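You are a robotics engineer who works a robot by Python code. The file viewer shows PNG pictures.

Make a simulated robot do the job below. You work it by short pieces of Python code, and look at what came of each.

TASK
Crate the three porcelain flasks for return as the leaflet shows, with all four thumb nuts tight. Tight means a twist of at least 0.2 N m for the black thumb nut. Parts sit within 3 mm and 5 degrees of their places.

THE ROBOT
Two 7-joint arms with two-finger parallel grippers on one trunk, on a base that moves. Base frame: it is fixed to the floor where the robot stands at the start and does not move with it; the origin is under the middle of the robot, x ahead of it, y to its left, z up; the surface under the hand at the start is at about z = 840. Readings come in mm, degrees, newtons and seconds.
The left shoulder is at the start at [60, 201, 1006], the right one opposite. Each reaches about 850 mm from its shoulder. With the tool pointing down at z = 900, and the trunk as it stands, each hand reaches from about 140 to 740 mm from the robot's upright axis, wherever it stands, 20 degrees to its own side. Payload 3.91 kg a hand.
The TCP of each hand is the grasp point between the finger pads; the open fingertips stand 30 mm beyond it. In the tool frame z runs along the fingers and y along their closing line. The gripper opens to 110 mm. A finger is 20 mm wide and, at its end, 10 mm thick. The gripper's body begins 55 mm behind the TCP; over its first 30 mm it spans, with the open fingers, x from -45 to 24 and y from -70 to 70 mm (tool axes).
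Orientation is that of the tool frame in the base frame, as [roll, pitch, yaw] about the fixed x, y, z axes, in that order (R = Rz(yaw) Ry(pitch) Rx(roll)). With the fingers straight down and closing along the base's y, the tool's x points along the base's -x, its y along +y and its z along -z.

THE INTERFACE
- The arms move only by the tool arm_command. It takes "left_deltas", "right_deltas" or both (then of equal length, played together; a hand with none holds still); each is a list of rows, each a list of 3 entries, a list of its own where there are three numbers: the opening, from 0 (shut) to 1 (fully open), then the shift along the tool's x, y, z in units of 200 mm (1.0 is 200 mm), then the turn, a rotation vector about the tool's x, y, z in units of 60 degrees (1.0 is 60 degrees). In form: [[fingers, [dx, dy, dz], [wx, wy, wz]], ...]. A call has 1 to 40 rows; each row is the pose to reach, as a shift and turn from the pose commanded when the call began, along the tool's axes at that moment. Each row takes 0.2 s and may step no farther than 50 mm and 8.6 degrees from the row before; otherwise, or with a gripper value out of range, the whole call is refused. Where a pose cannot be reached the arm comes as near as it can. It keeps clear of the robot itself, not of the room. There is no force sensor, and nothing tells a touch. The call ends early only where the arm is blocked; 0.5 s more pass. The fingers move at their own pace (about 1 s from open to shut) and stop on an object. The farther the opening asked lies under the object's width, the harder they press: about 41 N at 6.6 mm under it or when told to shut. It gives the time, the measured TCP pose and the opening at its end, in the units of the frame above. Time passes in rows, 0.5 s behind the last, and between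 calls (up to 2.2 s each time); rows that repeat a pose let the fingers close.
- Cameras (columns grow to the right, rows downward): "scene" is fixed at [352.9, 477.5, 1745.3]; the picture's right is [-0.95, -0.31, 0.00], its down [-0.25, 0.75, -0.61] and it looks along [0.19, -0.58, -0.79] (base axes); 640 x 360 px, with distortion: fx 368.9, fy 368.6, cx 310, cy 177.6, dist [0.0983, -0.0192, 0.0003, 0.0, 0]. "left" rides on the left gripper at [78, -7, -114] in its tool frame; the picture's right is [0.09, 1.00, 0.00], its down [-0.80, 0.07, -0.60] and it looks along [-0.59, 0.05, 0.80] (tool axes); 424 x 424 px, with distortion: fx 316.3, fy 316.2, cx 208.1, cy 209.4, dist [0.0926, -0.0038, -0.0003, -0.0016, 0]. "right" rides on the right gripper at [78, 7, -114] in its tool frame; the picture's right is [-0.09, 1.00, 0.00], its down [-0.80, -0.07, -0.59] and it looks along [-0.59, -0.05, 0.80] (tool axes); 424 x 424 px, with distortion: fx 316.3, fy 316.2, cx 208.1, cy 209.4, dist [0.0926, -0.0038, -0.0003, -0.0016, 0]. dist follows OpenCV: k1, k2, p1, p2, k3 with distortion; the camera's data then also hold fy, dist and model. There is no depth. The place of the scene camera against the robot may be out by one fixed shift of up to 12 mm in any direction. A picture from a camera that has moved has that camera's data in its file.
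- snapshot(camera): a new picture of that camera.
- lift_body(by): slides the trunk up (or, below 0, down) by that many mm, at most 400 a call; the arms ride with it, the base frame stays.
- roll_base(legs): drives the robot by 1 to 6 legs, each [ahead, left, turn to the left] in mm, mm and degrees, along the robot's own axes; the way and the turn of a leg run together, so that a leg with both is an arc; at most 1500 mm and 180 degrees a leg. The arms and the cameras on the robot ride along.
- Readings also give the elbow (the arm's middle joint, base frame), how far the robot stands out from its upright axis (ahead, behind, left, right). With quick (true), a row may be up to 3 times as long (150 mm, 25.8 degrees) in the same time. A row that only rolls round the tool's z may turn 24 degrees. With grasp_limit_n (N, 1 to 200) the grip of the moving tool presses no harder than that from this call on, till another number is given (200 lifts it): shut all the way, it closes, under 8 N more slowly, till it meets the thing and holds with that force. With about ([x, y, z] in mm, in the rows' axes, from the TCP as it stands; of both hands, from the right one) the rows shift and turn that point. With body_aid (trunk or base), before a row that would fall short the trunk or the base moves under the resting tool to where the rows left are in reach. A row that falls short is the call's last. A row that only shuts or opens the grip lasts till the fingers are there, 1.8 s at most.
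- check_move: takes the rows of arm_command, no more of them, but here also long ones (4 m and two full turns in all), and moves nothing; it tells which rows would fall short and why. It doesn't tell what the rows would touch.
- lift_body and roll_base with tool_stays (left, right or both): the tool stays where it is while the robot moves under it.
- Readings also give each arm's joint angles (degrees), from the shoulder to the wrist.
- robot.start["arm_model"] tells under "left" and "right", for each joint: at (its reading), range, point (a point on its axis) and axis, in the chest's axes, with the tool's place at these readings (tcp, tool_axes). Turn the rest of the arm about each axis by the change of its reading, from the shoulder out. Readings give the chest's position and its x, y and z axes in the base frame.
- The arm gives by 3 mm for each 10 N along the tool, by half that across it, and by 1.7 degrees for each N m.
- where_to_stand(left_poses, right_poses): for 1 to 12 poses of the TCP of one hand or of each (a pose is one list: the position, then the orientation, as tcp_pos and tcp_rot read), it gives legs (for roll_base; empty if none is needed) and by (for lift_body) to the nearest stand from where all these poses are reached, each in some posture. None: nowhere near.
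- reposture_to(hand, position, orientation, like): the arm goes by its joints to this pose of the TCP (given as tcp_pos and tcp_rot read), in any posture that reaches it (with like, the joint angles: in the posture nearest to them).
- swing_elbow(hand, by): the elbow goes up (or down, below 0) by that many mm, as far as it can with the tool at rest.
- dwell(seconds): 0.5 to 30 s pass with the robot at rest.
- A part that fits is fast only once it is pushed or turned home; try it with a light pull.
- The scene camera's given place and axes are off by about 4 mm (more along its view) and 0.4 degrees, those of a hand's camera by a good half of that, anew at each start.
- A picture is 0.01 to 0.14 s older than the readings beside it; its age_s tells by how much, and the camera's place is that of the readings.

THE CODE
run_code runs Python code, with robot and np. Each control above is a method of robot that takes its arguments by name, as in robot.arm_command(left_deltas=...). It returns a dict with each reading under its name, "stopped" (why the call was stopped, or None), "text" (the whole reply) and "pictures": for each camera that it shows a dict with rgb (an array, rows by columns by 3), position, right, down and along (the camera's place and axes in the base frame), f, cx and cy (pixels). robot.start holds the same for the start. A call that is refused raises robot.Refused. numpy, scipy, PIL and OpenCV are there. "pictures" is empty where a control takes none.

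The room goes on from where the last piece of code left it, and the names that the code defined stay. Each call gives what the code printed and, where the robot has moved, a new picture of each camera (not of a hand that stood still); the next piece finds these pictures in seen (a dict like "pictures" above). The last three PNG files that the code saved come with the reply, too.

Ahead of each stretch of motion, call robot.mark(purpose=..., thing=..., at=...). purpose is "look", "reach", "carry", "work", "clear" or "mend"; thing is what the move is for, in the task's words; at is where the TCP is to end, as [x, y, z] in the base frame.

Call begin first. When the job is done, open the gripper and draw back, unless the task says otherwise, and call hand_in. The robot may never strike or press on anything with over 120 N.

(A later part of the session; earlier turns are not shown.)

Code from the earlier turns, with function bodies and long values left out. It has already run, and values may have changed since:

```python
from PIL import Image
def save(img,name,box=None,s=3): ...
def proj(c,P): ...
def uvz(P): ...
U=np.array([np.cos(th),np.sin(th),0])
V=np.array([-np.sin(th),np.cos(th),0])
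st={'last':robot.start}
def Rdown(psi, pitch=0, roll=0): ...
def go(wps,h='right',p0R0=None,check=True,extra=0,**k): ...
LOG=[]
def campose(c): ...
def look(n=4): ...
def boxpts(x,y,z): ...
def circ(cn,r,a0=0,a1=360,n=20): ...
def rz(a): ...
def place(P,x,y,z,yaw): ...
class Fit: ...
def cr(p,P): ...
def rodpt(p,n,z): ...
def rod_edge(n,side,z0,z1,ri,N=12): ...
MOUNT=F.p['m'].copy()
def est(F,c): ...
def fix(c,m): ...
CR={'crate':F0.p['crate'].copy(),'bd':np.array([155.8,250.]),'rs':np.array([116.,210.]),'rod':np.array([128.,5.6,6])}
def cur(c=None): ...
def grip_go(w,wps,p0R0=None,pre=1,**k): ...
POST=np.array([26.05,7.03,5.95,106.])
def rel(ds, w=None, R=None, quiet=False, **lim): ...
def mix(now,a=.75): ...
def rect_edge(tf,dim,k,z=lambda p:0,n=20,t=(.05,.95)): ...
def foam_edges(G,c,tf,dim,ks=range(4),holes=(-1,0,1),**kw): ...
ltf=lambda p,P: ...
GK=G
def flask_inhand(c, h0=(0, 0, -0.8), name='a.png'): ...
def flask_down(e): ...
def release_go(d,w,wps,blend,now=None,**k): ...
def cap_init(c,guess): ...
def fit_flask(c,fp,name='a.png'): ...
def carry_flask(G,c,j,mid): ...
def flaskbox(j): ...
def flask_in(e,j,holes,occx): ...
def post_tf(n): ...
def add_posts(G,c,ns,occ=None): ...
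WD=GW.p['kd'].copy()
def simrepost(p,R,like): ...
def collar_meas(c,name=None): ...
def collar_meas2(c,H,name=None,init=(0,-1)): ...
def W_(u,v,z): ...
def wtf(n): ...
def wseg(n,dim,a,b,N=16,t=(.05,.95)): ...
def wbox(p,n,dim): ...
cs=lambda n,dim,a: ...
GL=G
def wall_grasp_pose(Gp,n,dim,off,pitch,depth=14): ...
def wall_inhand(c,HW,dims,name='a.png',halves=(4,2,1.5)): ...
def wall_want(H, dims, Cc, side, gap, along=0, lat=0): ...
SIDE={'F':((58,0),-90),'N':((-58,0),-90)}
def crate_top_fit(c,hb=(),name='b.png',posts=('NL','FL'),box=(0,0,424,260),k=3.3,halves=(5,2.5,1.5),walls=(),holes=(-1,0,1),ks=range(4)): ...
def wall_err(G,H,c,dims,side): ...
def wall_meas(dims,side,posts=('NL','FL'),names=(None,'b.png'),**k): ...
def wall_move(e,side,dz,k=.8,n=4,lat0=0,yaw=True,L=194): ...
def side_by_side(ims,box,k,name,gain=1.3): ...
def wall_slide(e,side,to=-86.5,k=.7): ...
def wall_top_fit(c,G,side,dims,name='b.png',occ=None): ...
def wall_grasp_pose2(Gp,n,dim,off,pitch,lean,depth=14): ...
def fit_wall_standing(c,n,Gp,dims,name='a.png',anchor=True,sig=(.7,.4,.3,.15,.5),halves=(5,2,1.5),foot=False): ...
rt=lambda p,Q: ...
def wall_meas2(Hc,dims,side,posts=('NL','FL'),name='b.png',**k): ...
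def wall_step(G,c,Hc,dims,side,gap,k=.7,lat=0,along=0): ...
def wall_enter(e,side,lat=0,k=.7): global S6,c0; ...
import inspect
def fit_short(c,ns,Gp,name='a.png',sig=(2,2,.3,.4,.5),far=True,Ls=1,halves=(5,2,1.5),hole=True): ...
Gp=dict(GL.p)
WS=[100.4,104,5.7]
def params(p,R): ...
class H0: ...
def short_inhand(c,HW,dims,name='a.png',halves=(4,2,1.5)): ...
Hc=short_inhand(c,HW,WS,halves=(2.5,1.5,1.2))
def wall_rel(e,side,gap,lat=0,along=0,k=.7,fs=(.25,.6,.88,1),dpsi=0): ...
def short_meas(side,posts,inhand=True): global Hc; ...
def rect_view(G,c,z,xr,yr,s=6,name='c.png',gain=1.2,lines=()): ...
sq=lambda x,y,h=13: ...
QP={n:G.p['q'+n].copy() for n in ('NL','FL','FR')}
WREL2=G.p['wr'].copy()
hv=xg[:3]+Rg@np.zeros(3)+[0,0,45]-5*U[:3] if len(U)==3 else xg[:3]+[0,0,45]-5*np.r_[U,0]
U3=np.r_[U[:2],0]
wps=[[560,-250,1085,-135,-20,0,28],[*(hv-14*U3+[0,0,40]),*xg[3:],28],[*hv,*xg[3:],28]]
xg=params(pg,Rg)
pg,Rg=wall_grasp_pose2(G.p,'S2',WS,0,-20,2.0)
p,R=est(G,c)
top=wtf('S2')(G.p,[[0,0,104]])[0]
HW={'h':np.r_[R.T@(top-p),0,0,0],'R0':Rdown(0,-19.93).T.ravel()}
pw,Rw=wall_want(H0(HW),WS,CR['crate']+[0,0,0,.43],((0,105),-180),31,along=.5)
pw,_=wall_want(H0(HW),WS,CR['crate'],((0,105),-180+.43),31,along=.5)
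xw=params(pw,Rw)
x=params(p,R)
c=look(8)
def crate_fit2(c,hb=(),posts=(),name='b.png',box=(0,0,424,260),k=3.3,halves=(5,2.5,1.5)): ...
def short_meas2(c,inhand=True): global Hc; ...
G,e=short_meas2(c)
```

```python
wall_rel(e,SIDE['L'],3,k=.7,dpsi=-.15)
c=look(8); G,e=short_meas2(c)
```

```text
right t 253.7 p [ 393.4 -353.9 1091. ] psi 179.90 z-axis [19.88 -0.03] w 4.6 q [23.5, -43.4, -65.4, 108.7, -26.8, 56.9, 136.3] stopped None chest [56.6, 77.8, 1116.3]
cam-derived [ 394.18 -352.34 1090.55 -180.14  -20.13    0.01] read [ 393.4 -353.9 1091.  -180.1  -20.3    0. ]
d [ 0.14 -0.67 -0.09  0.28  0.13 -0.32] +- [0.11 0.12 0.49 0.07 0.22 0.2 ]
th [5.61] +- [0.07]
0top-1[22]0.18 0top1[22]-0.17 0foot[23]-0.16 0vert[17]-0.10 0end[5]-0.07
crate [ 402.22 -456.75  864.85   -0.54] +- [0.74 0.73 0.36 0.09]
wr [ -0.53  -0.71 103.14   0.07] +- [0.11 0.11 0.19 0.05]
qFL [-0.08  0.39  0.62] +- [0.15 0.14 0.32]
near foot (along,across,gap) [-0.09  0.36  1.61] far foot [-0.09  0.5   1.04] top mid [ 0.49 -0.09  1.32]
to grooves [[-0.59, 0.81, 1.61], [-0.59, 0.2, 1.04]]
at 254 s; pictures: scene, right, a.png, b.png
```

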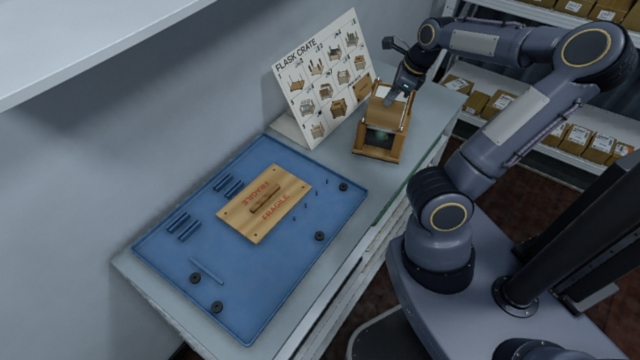

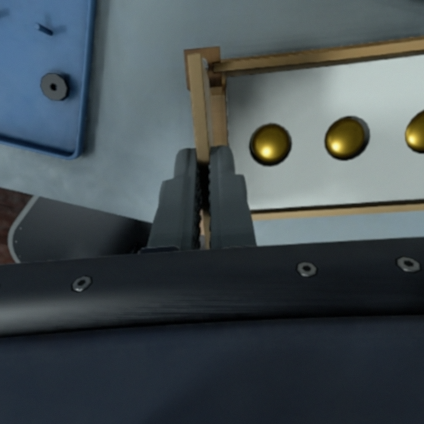

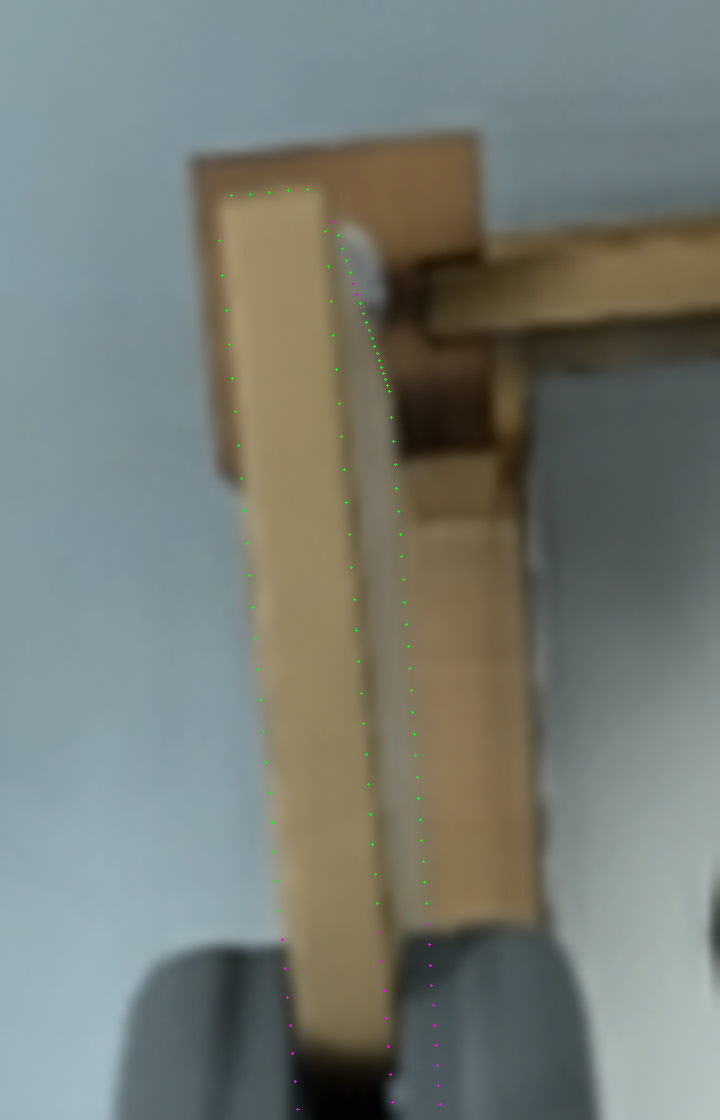

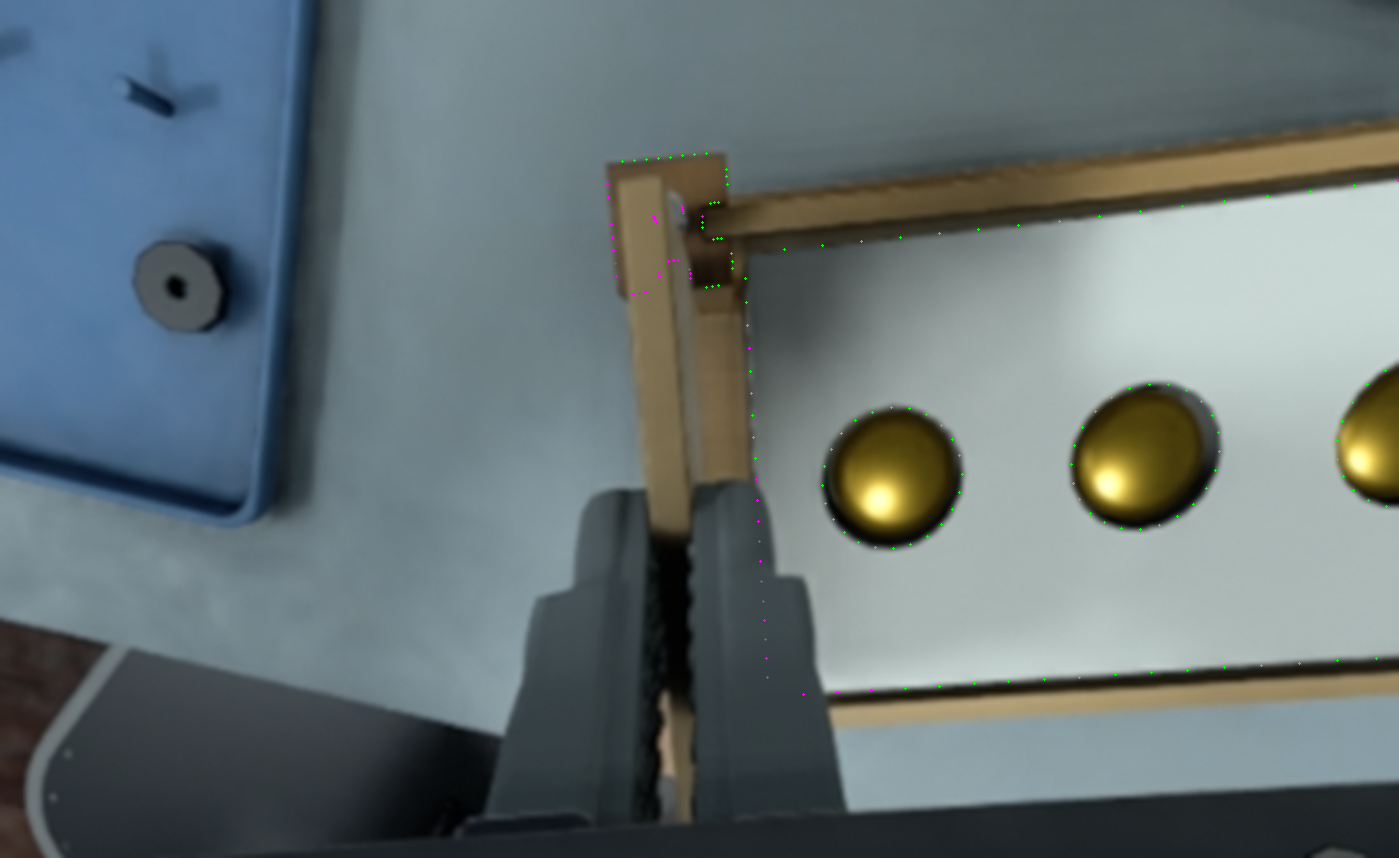

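```python
Rw=rz(CR['crate'][3]-180); d=Rw@np.array([.45,-.75,0])
rel([[d[0]*.6,d[1]*.6,0],[d[0],d[1],0]])
c=look(8); G,e=short_meas2(c)
```

```text
right t 254.5 p [ 392.4 -352.2 1091.4] psi 179.80 z-axis [19.88 -0.07] w 4.6 q [23.8, -43.5, -65.2, 108.9, -26.7, 56.9, 136.4] stopped None chest [56.6, 77.9, 1116.3]
cam-derived [ 392.14 -350.34 1090.96 -180.06  -20.12   -0.01] read [ 392.4 -352.2 1091.4 -180.2  -20.3    0. ]
d [ 0.07 -0.44 -0.19  0.23  0.17 -0.09] +- [0.11 0.11 0.49 0.08 0.22 0.17]
th [5.51] +- [0.07]
0top-1[24]0.21 0top1[22]-0.31 0foot[23]-0.25 0vert[18]-0.26 0end[5]-0.02
crate [ 401.22 -456.32  864.84   -0.52] +- [0.74 0.73 0.36 0.09]
wr [ -0.53  -0.61 103.16   0.09] +- [0.11 0.1  0.19 0.05]
qFL [-0.15  0.54  0.6 ] +- [0.15 0.12 0.32]
near foot (along,across,gap) [ 0.47 -1.2   1.98] far foot [ 0.47 -0.55  1.36] top mid [ 1.12 -1.29  1.67]
to grooves [[-0.03, -0.75, 1.98], [-0.03, -0.85, 1.36]]
at 255 s; pictures: scene, a.png, b.png
```

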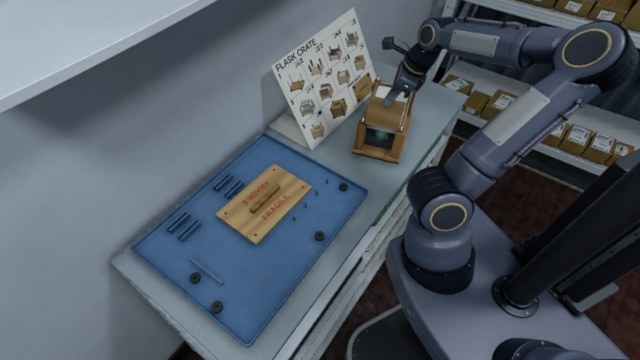

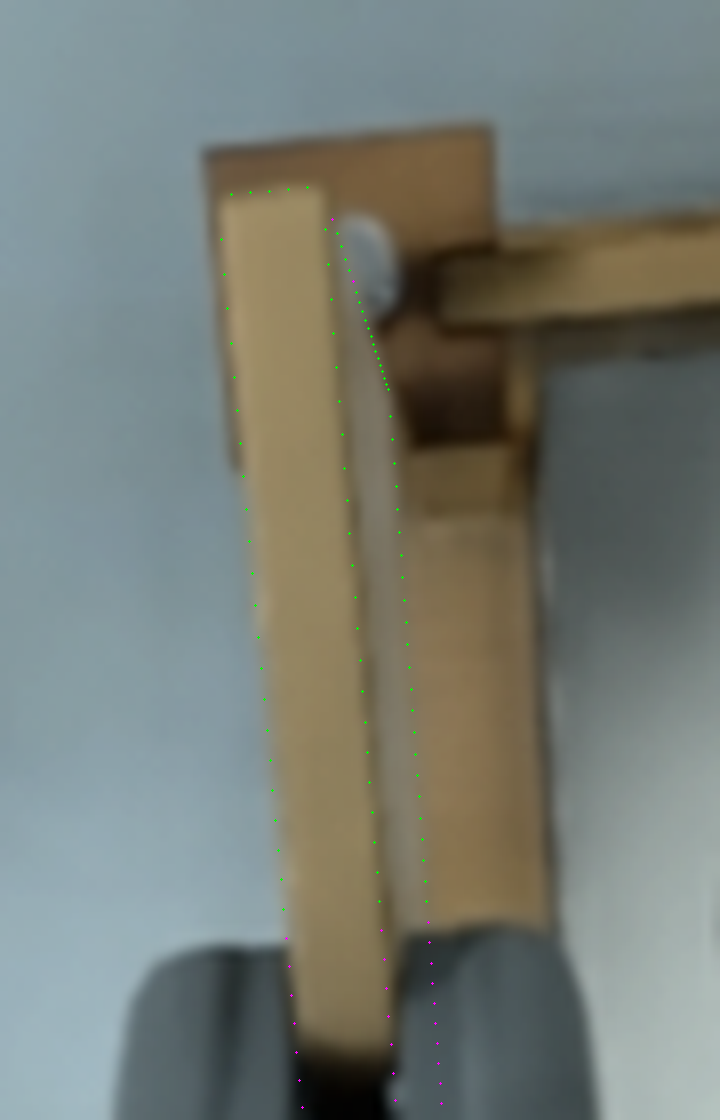

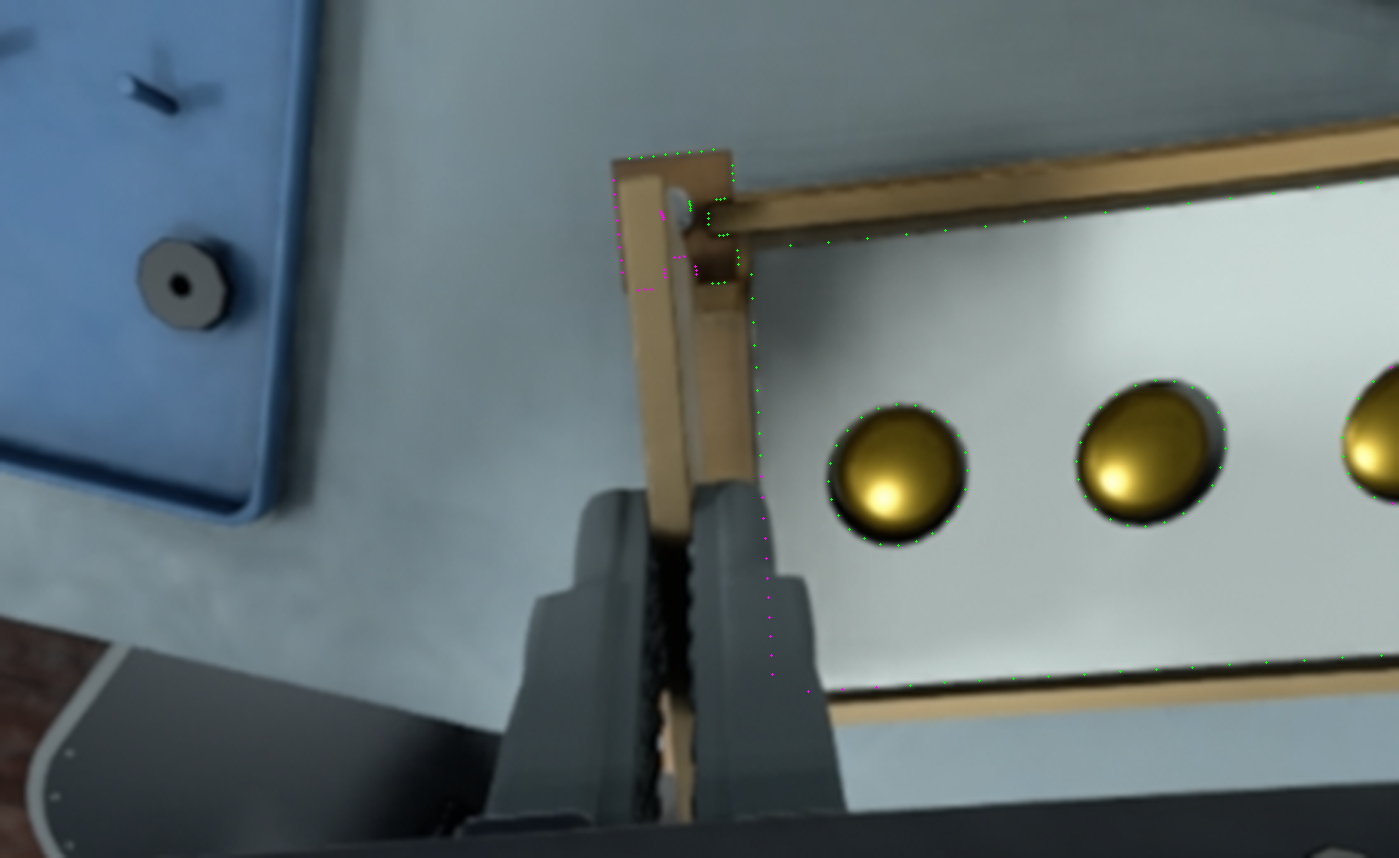

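```python
Rw=rz(CR['crate'][3]-180); d=Rw@np.array([.1,.3,0])
rel([[d[0],d[1],-7*f] for f in (.06,.2,.36,.54,.75,1)])
c=look(8); G,e=short_meas2(c)
```

```text
right t 255.9 p [ 392.9 -352.2 1084.8] psi 179.80 z-axis [19.88 -0.07] w 4.6 q [22.9, -44.3, -66.3, 109.7, -28.0, 55.8, 136.9] stopped None chest [55.9, 77.1, 1116.5]
cam-derived [ 391.8  -351.37 1083.16 -180.24  -20.13   -0.04] read [ 392.9 -352.2 1084.8 -180.2  -20.3    0. ]
d [ 0.18 -0.44 -0.16  0.36  0.16  0.02] +- [0.11 0.1  0.49 0.09 0.22 0.17]
th [5.56] +- [0.07]
0top-1[25]0.17 0top1[22]-0.21 0foot[23]-0.58 0vert[18]-0.19 0end[5]-0.15
crate [ 401.33 -456.94  864.8    -0.67] +- [0.74 0.73 0.36 0.09]
wr [ -0.52  -0.6  103.14   0.09] +- [0.11 0.1  0.19 0.05]
qFL [-0.18  0.57  0.64] +- [0.15 0.12 0.32]
near foot (along,across,gap) [ 1.34 -0.84 -5.57] far foot [ 1.33 -0.02 -6.2 ] top mid [ 1.99 -1.03 -5.89]
to grooves [[0.84, -0.39, -5.57], [0.83, -0.32, -6.2]]
at 256 s; pictures: scene, right, a.png, b.png
```

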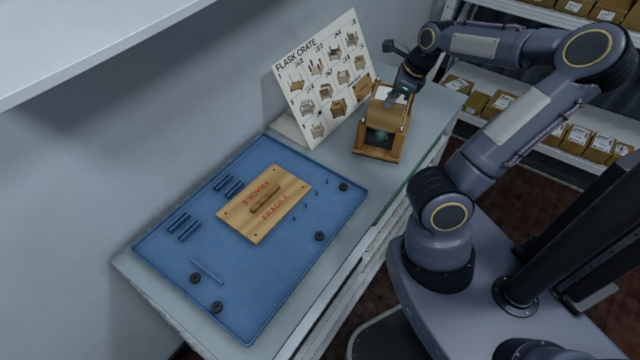

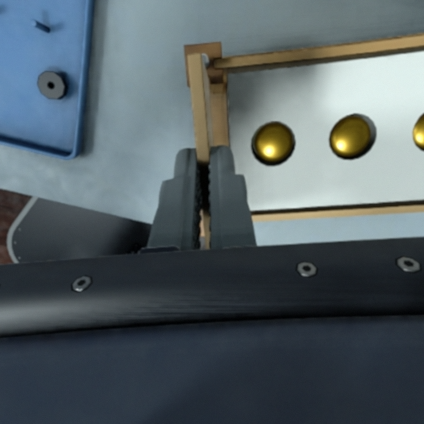

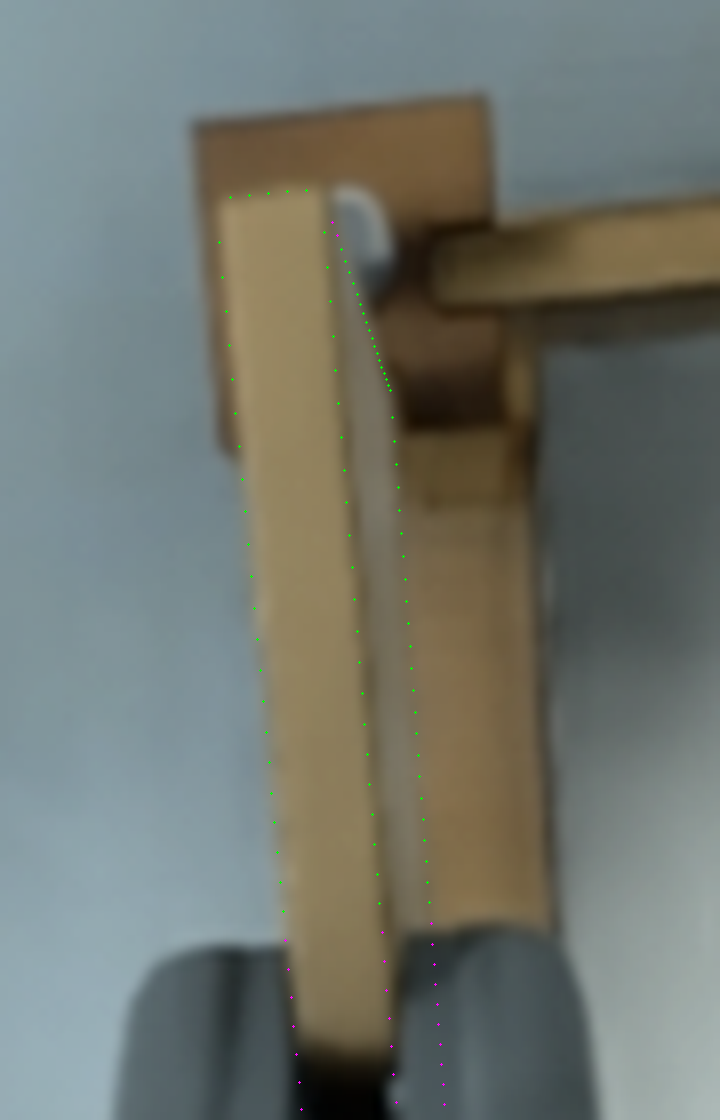

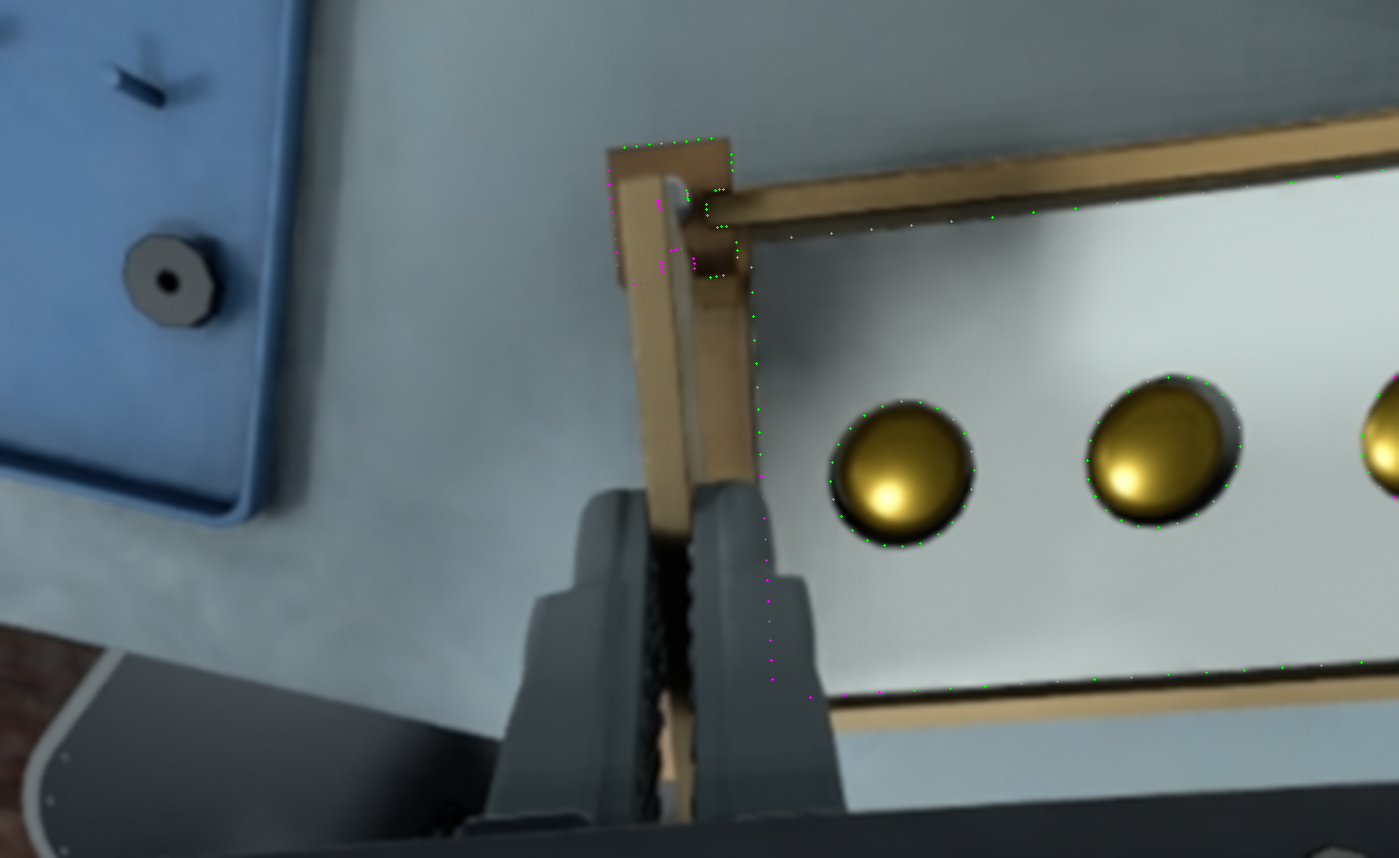

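```python
wall_slide(e,SIDE['L'],to=-86,k=.8)
c=look(6); Hd=short_inhand(c,HW,WS,halves=(2.5,1.5,1.2),name=None); save(c['rgb'],'a.png',(0,0,424,260),3)
```

```text
right t 258.0 p [ 394.5 -353.1 1004.4] psi 179.80 z-axis [19.78 -0.07] w 4.6 q [13.0, -44.7, -81.7, 115.0, -33.5, 42.2, 137.0] stopped None chest [55.9, 77.1, 1116.5]
cam-derived [ 392.38 -352.47 1004.02 -180.2   -20.04   -0.11] read [ 394.5 -353.1 1004.4 -180.2  -20.2    0. ]
d [ 0.12 -0.22 -0.08 -0.3  -0.07  0.22] +- [0.11 0.09 0.49 0.07 0.23 0.15]
th [5.62] +- [0.07]
0top-1[25]0.09 0top1[22]-0.11 0foot[15]0.00 0vert[20]-0.00 0end[5]-0.11
at 258 s; pictures: scene, right, a.png
```

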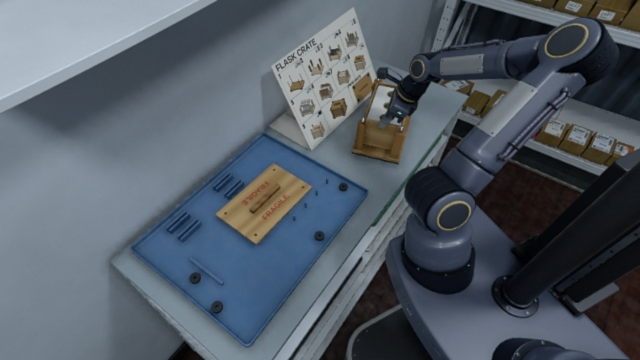

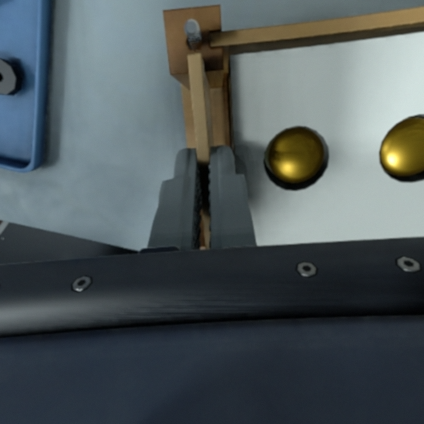

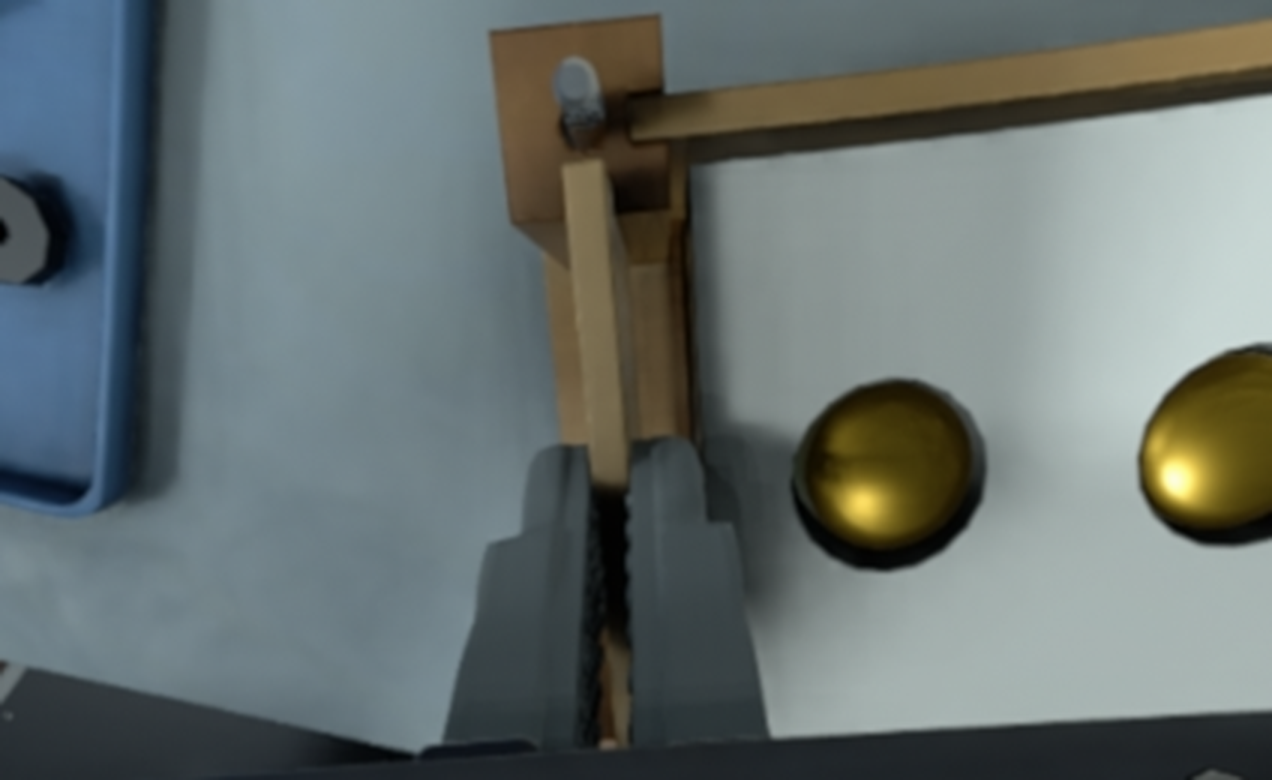

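```python
robot.mark(purpose='clear',thing='second short wall',at=[405,-340,1085])
release_go([0,0,0],22,[[0,0,1045],[405,-340,1085,-168,-20,0,34]],[15],v=32)
c=look(12); save(c['rgb'],'a.png',(0,0,424,260),3)
G=crate_top_fit(c,(),'b.png',('NL','FL'))
rect_view(G,c,106,(-85,85),(-20,130),6,lines=[sq(-58,105),sq(58,105)])
```

```text
right t 260.4 p [ 405.2 -341.8 1084.1] psi -168.40 z-axis [19.18  4.04] w 36.9 q [18.2, -46.0, -65.7, 107.9, -29.1, 60.7, 129.2] stopped None chest [55.8, 77.2, 1116.6]
cam-derived [ 403.43 -341.3  1084.36 -168.28  -19.96   -0.1 ] read [ 405.2 -341.8 1084.1 -168.4  -20.    -0.1]
crate [ 401.18 -457.26  864.85   -0.33] +- [0.75 0.73 0.37 0.11]
wr [ -0.3   -0.38 103.32  -0.  ] +- [0.22 0.15 0.28 0.11]
qNL [-0.27  0.35 -4.05] +- [0.31 0.18 0.53]
qFL [0.12 0.34 1.77] +- [0.29 0.17 0.42]
at 260 s; pictures: scene, right, a.png, b.png, c.png
```

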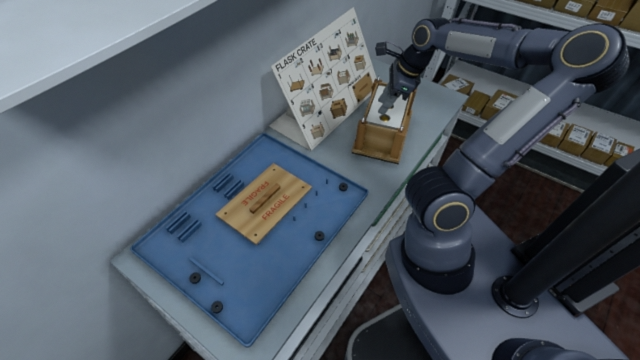

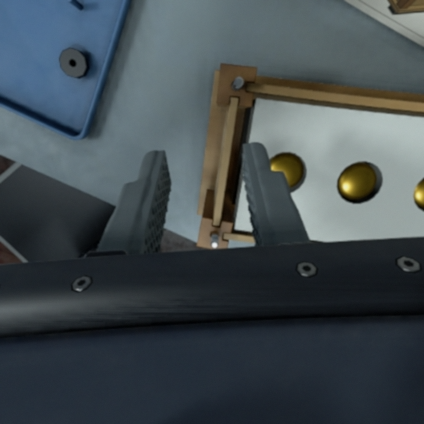

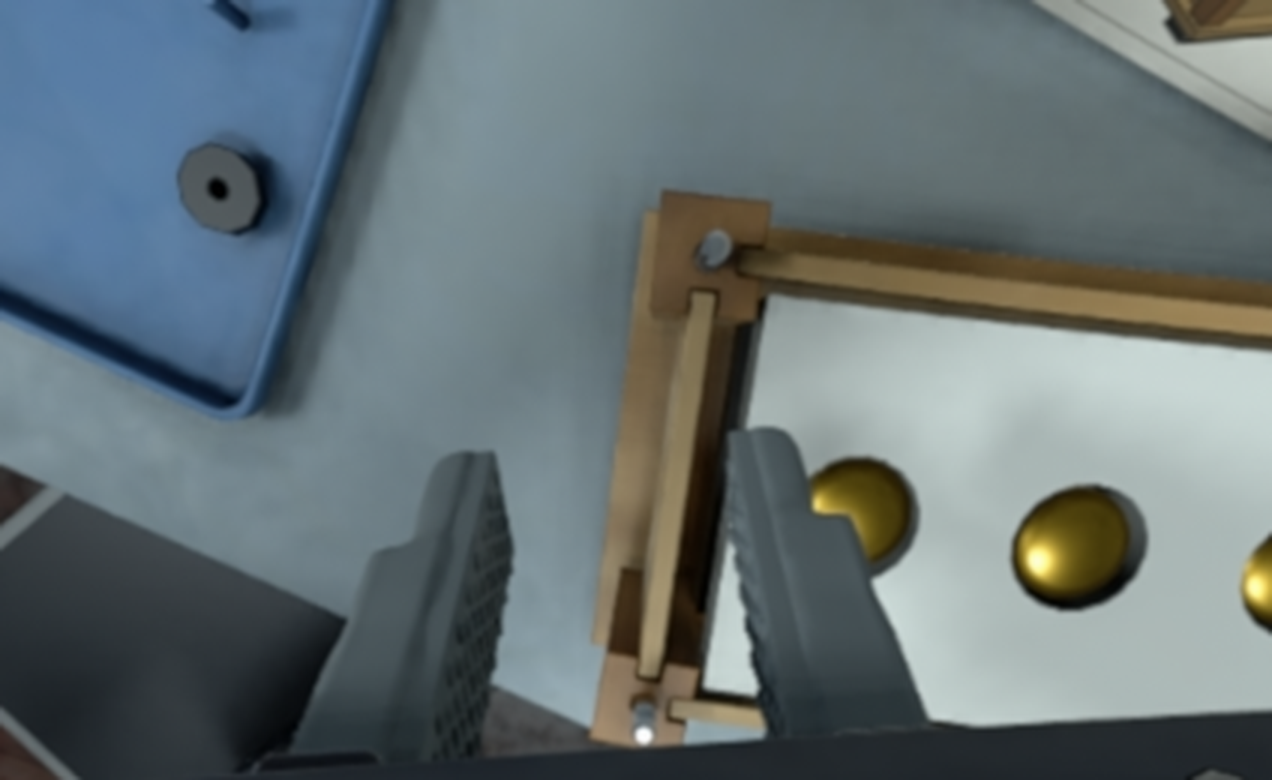

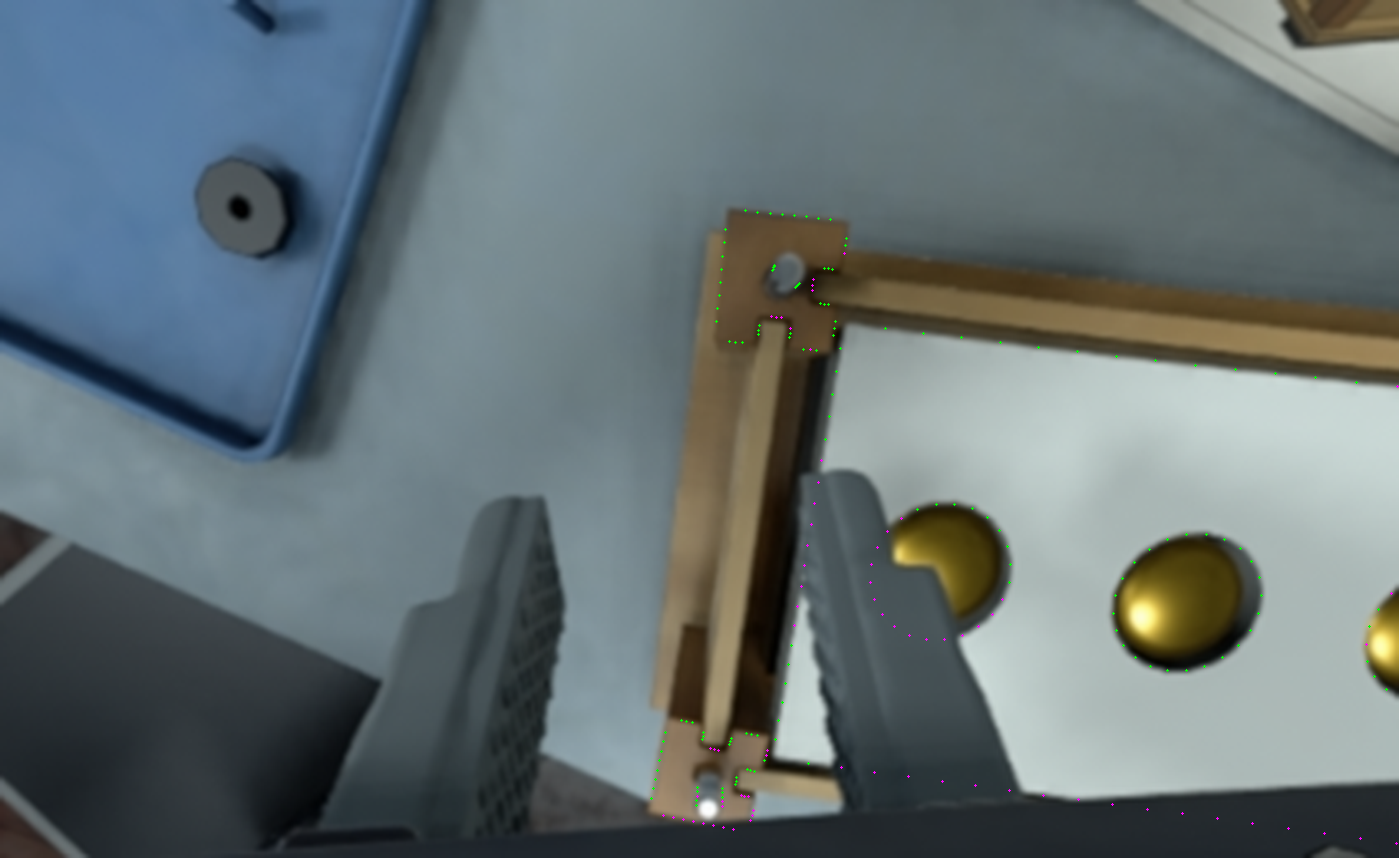

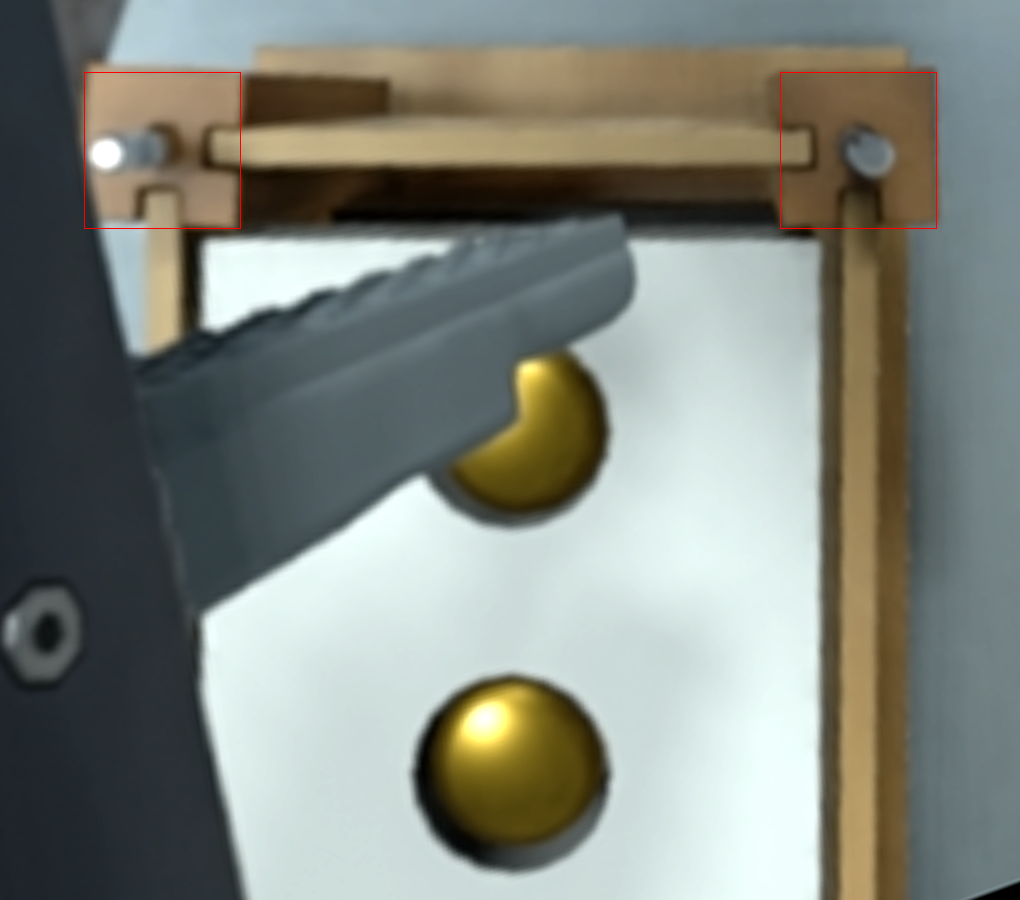

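```python
cQ=c; GQ=G
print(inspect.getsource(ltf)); print({k:GK.p[k] for k in GK.p}); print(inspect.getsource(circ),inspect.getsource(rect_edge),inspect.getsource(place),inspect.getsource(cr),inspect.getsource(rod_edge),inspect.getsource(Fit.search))
ids=[i for i,cc in enumerate(LOG) if i>=88 and np.linalg.norm(cc['tcp'][0][:2]-[780,-87])<60]; print(ids)
ims=[]
for i in ids:
    u=proj(fix(LOG[i],MOUNT),GL.p['h2'])[0].round().astype(int); ims.append(np.array(Image.fromarray(LOG[i]['rgb']).crop((u[0]-12,u[1]-12,u[0]+12,u[1]+12)).resize((300,300),Image.BICUBIC)))
Image.fromarray(np.concatenate(ims,1)).save('a.png')
ims=[]
for i in (94,len(LOG)-2,len(LOG)-1,87):
    n='FR' if i==94 else ('NL' if i==87 else 'FL')
    u=proj(fix(LOG[i],MOUNT),rodpt(CR,n,122))[0].round().astype(int); ims.append(np.array(Image.fromarray(LOG[i]['rgb']).crop((u[0]-20,u[1]-20,u[0]+20,u[1]+20)).resize((320,320),Image.BICUBIC)))
Image.fromarray(np.concatenate(ims,1)).save('b.png')
```

```text
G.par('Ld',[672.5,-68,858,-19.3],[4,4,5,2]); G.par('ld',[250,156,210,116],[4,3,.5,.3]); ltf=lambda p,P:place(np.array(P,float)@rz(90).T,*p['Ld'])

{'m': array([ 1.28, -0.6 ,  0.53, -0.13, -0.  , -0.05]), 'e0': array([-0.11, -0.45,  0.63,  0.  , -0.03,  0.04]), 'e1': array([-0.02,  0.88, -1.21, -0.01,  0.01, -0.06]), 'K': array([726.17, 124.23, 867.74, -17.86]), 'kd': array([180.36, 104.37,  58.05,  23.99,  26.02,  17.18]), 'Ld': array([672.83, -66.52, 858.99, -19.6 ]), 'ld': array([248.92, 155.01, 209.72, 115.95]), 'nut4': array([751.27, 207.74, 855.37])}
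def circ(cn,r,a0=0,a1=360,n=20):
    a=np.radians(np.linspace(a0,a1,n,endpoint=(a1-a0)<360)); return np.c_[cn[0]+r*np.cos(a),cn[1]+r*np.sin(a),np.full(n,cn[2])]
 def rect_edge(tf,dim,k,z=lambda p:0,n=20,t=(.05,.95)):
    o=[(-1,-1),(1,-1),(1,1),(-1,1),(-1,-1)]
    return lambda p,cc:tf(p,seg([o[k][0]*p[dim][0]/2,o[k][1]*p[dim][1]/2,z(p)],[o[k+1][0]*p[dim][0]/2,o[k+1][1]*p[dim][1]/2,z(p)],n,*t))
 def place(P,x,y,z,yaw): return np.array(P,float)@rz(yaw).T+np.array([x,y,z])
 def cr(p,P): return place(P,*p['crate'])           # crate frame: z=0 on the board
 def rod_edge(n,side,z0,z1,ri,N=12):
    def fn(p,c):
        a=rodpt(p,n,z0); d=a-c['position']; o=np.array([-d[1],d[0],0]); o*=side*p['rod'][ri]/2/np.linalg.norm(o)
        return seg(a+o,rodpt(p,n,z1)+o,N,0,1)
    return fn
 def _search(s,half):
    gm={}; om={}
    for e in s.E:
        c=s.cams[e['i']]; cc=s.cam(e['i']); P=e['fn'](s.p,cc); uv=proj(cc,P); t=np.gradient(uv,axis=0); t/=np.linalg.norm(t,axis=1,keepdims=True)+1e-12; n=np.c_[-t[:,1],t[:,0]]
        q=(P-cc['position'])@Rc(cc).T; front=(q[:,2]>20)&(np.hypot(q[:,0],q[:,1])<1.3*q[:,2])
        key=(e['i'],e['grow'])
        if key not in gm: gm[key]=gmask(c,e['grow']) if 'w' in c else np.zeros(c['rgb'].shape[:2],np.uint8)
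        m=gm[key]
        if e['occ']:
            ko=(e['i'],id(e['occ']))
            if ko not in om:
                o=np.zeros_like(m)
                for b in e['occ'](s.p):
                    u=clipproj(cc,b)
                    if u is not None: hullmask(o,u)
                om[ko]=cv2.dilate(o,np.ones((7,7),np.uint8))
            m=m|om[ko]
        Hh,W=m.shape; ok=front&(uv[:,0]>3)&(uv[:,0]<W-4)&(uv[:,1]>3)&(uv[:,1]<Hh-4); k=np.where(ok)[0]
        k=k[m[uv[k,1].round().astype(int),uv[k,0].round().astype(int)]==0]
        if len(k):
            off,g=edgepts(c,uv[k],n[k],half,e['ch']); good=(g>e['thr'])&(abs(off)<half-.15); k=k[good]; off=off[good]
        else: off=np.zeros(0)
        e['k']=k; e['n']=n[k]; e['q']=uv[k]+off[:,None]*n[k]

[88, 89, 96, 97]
at 260 s; pictures: a.png, b.png
```

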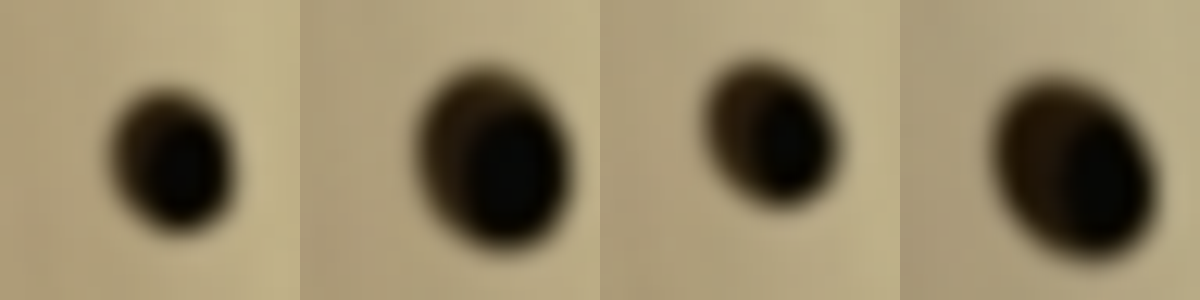

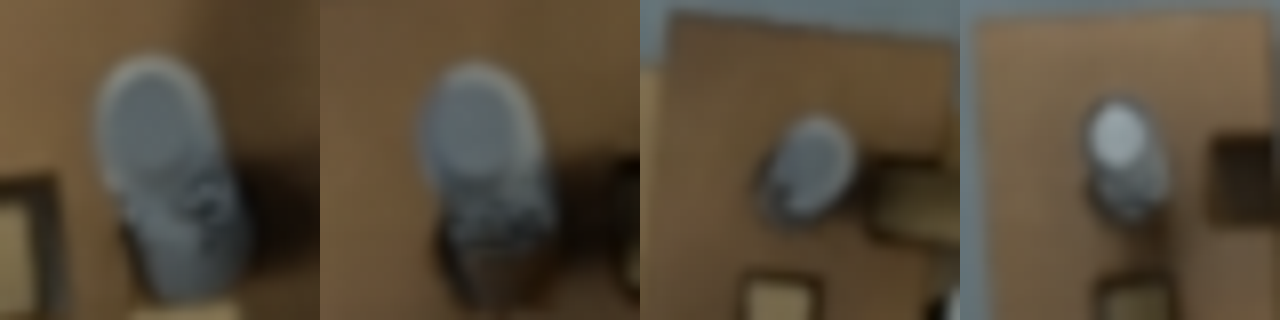

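```python
F=Fit()
F.par('Ld',[672.83,-66.52,859,-19.6],[1.5,1.5,1,.4]); F.par('ld',[250,156,210,116],[.8,.8,.2,.2]); F.par('hd',[3.7],.6); F.par('hn',[120,16,14],[5,2,4]); F.par('hc',[0,0],[.5,.5])
# lid frame: x along v (left), y toward -u
for i in ids:
    cc=LOG[i]; F.view(cc,.8,.06)
    wallocc=lambda p:[wtf(n)(Gp,boxpts((-51,51),(-3,3),(0,104))) for n in (('S1','S2') if True else ())]
    for k in range(4): F.edge(cc,rect_edge(ltf,'ld',k,n=40),tag='e%d'%k,occ=wallocc)
    for sx,sy in ((1,1),(1,-1)): F.edge(cc,(lambda sx,sy:lambda p,c_:ltf(p,circ([sx*p['ld'][2]/2,sy*p['ld'][3]/2,0],p['hd'][0],n=16)))(sx,sy),tag='h%d'%sy)
    htf=lambda p,P:ltf(p,np.array(P)+[p['hc'][0],p['hc'][1],0])
    for k in range(4): F.edge(cc,rect_edge(htf,'hn',k,z=lambda p:p['hn'][2],n=20 if k%2==0 else 5,t=(.15,.85)),tag='n%d'%k)
    F.edge(cc,rect_edge(htf,'hn',0,n=20,t=(.15,.85)),tag='nb')
F.solve((5,3,2,1.5)); F.report(['Ld','ld','hd','hn','hc'],edges=True); F.draw(LOG[88],'a.png',(0,0,220,260),4.5); F.draw(LOG[96],'b.png',(0,0,220,260),4.5); FL_=F
```

```text
Ld [675.16 -67.81 856.76 -18.31] +- [0.46 0.48 0.66 0.07]
ld [250.99 156.   209.93 115.82] +- [0.33 0.3  0.19 0.18]
hd [3.87] +- [0.05]
hn [119.45  14.93  15.45] +- [1.06 0.11 0.19]
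hc [-0.01  0.64] +- [0.49 0.13]
0e0[32]0.14 0e1[32]-0.32 0e2[15]0.21 0h-1[16]0.18 0n0[17]0.11 0n1[4]0.03 0n2[19]-0.13 0nb[15]-0.01 1e0[16]0.05 1h-1[16]-0.05 1n0[20]0.07 1n1[4]0.06 1n2[20]-0.04 1nb[20]0.00 2e0[4]-0.08 2e1[22]0.06 2h-1[16]0.04 2n0[20]-0.02 2n1[4]-0.14 2n2[17]0.04 2nb[20]-0.05 3e0[4]0.00 3h-1[16]-0.13 3n0[16]-0.05 3n2[3]0.30 3nb[19]-0.01
at 260 s; pictures: a.png, b.png
```

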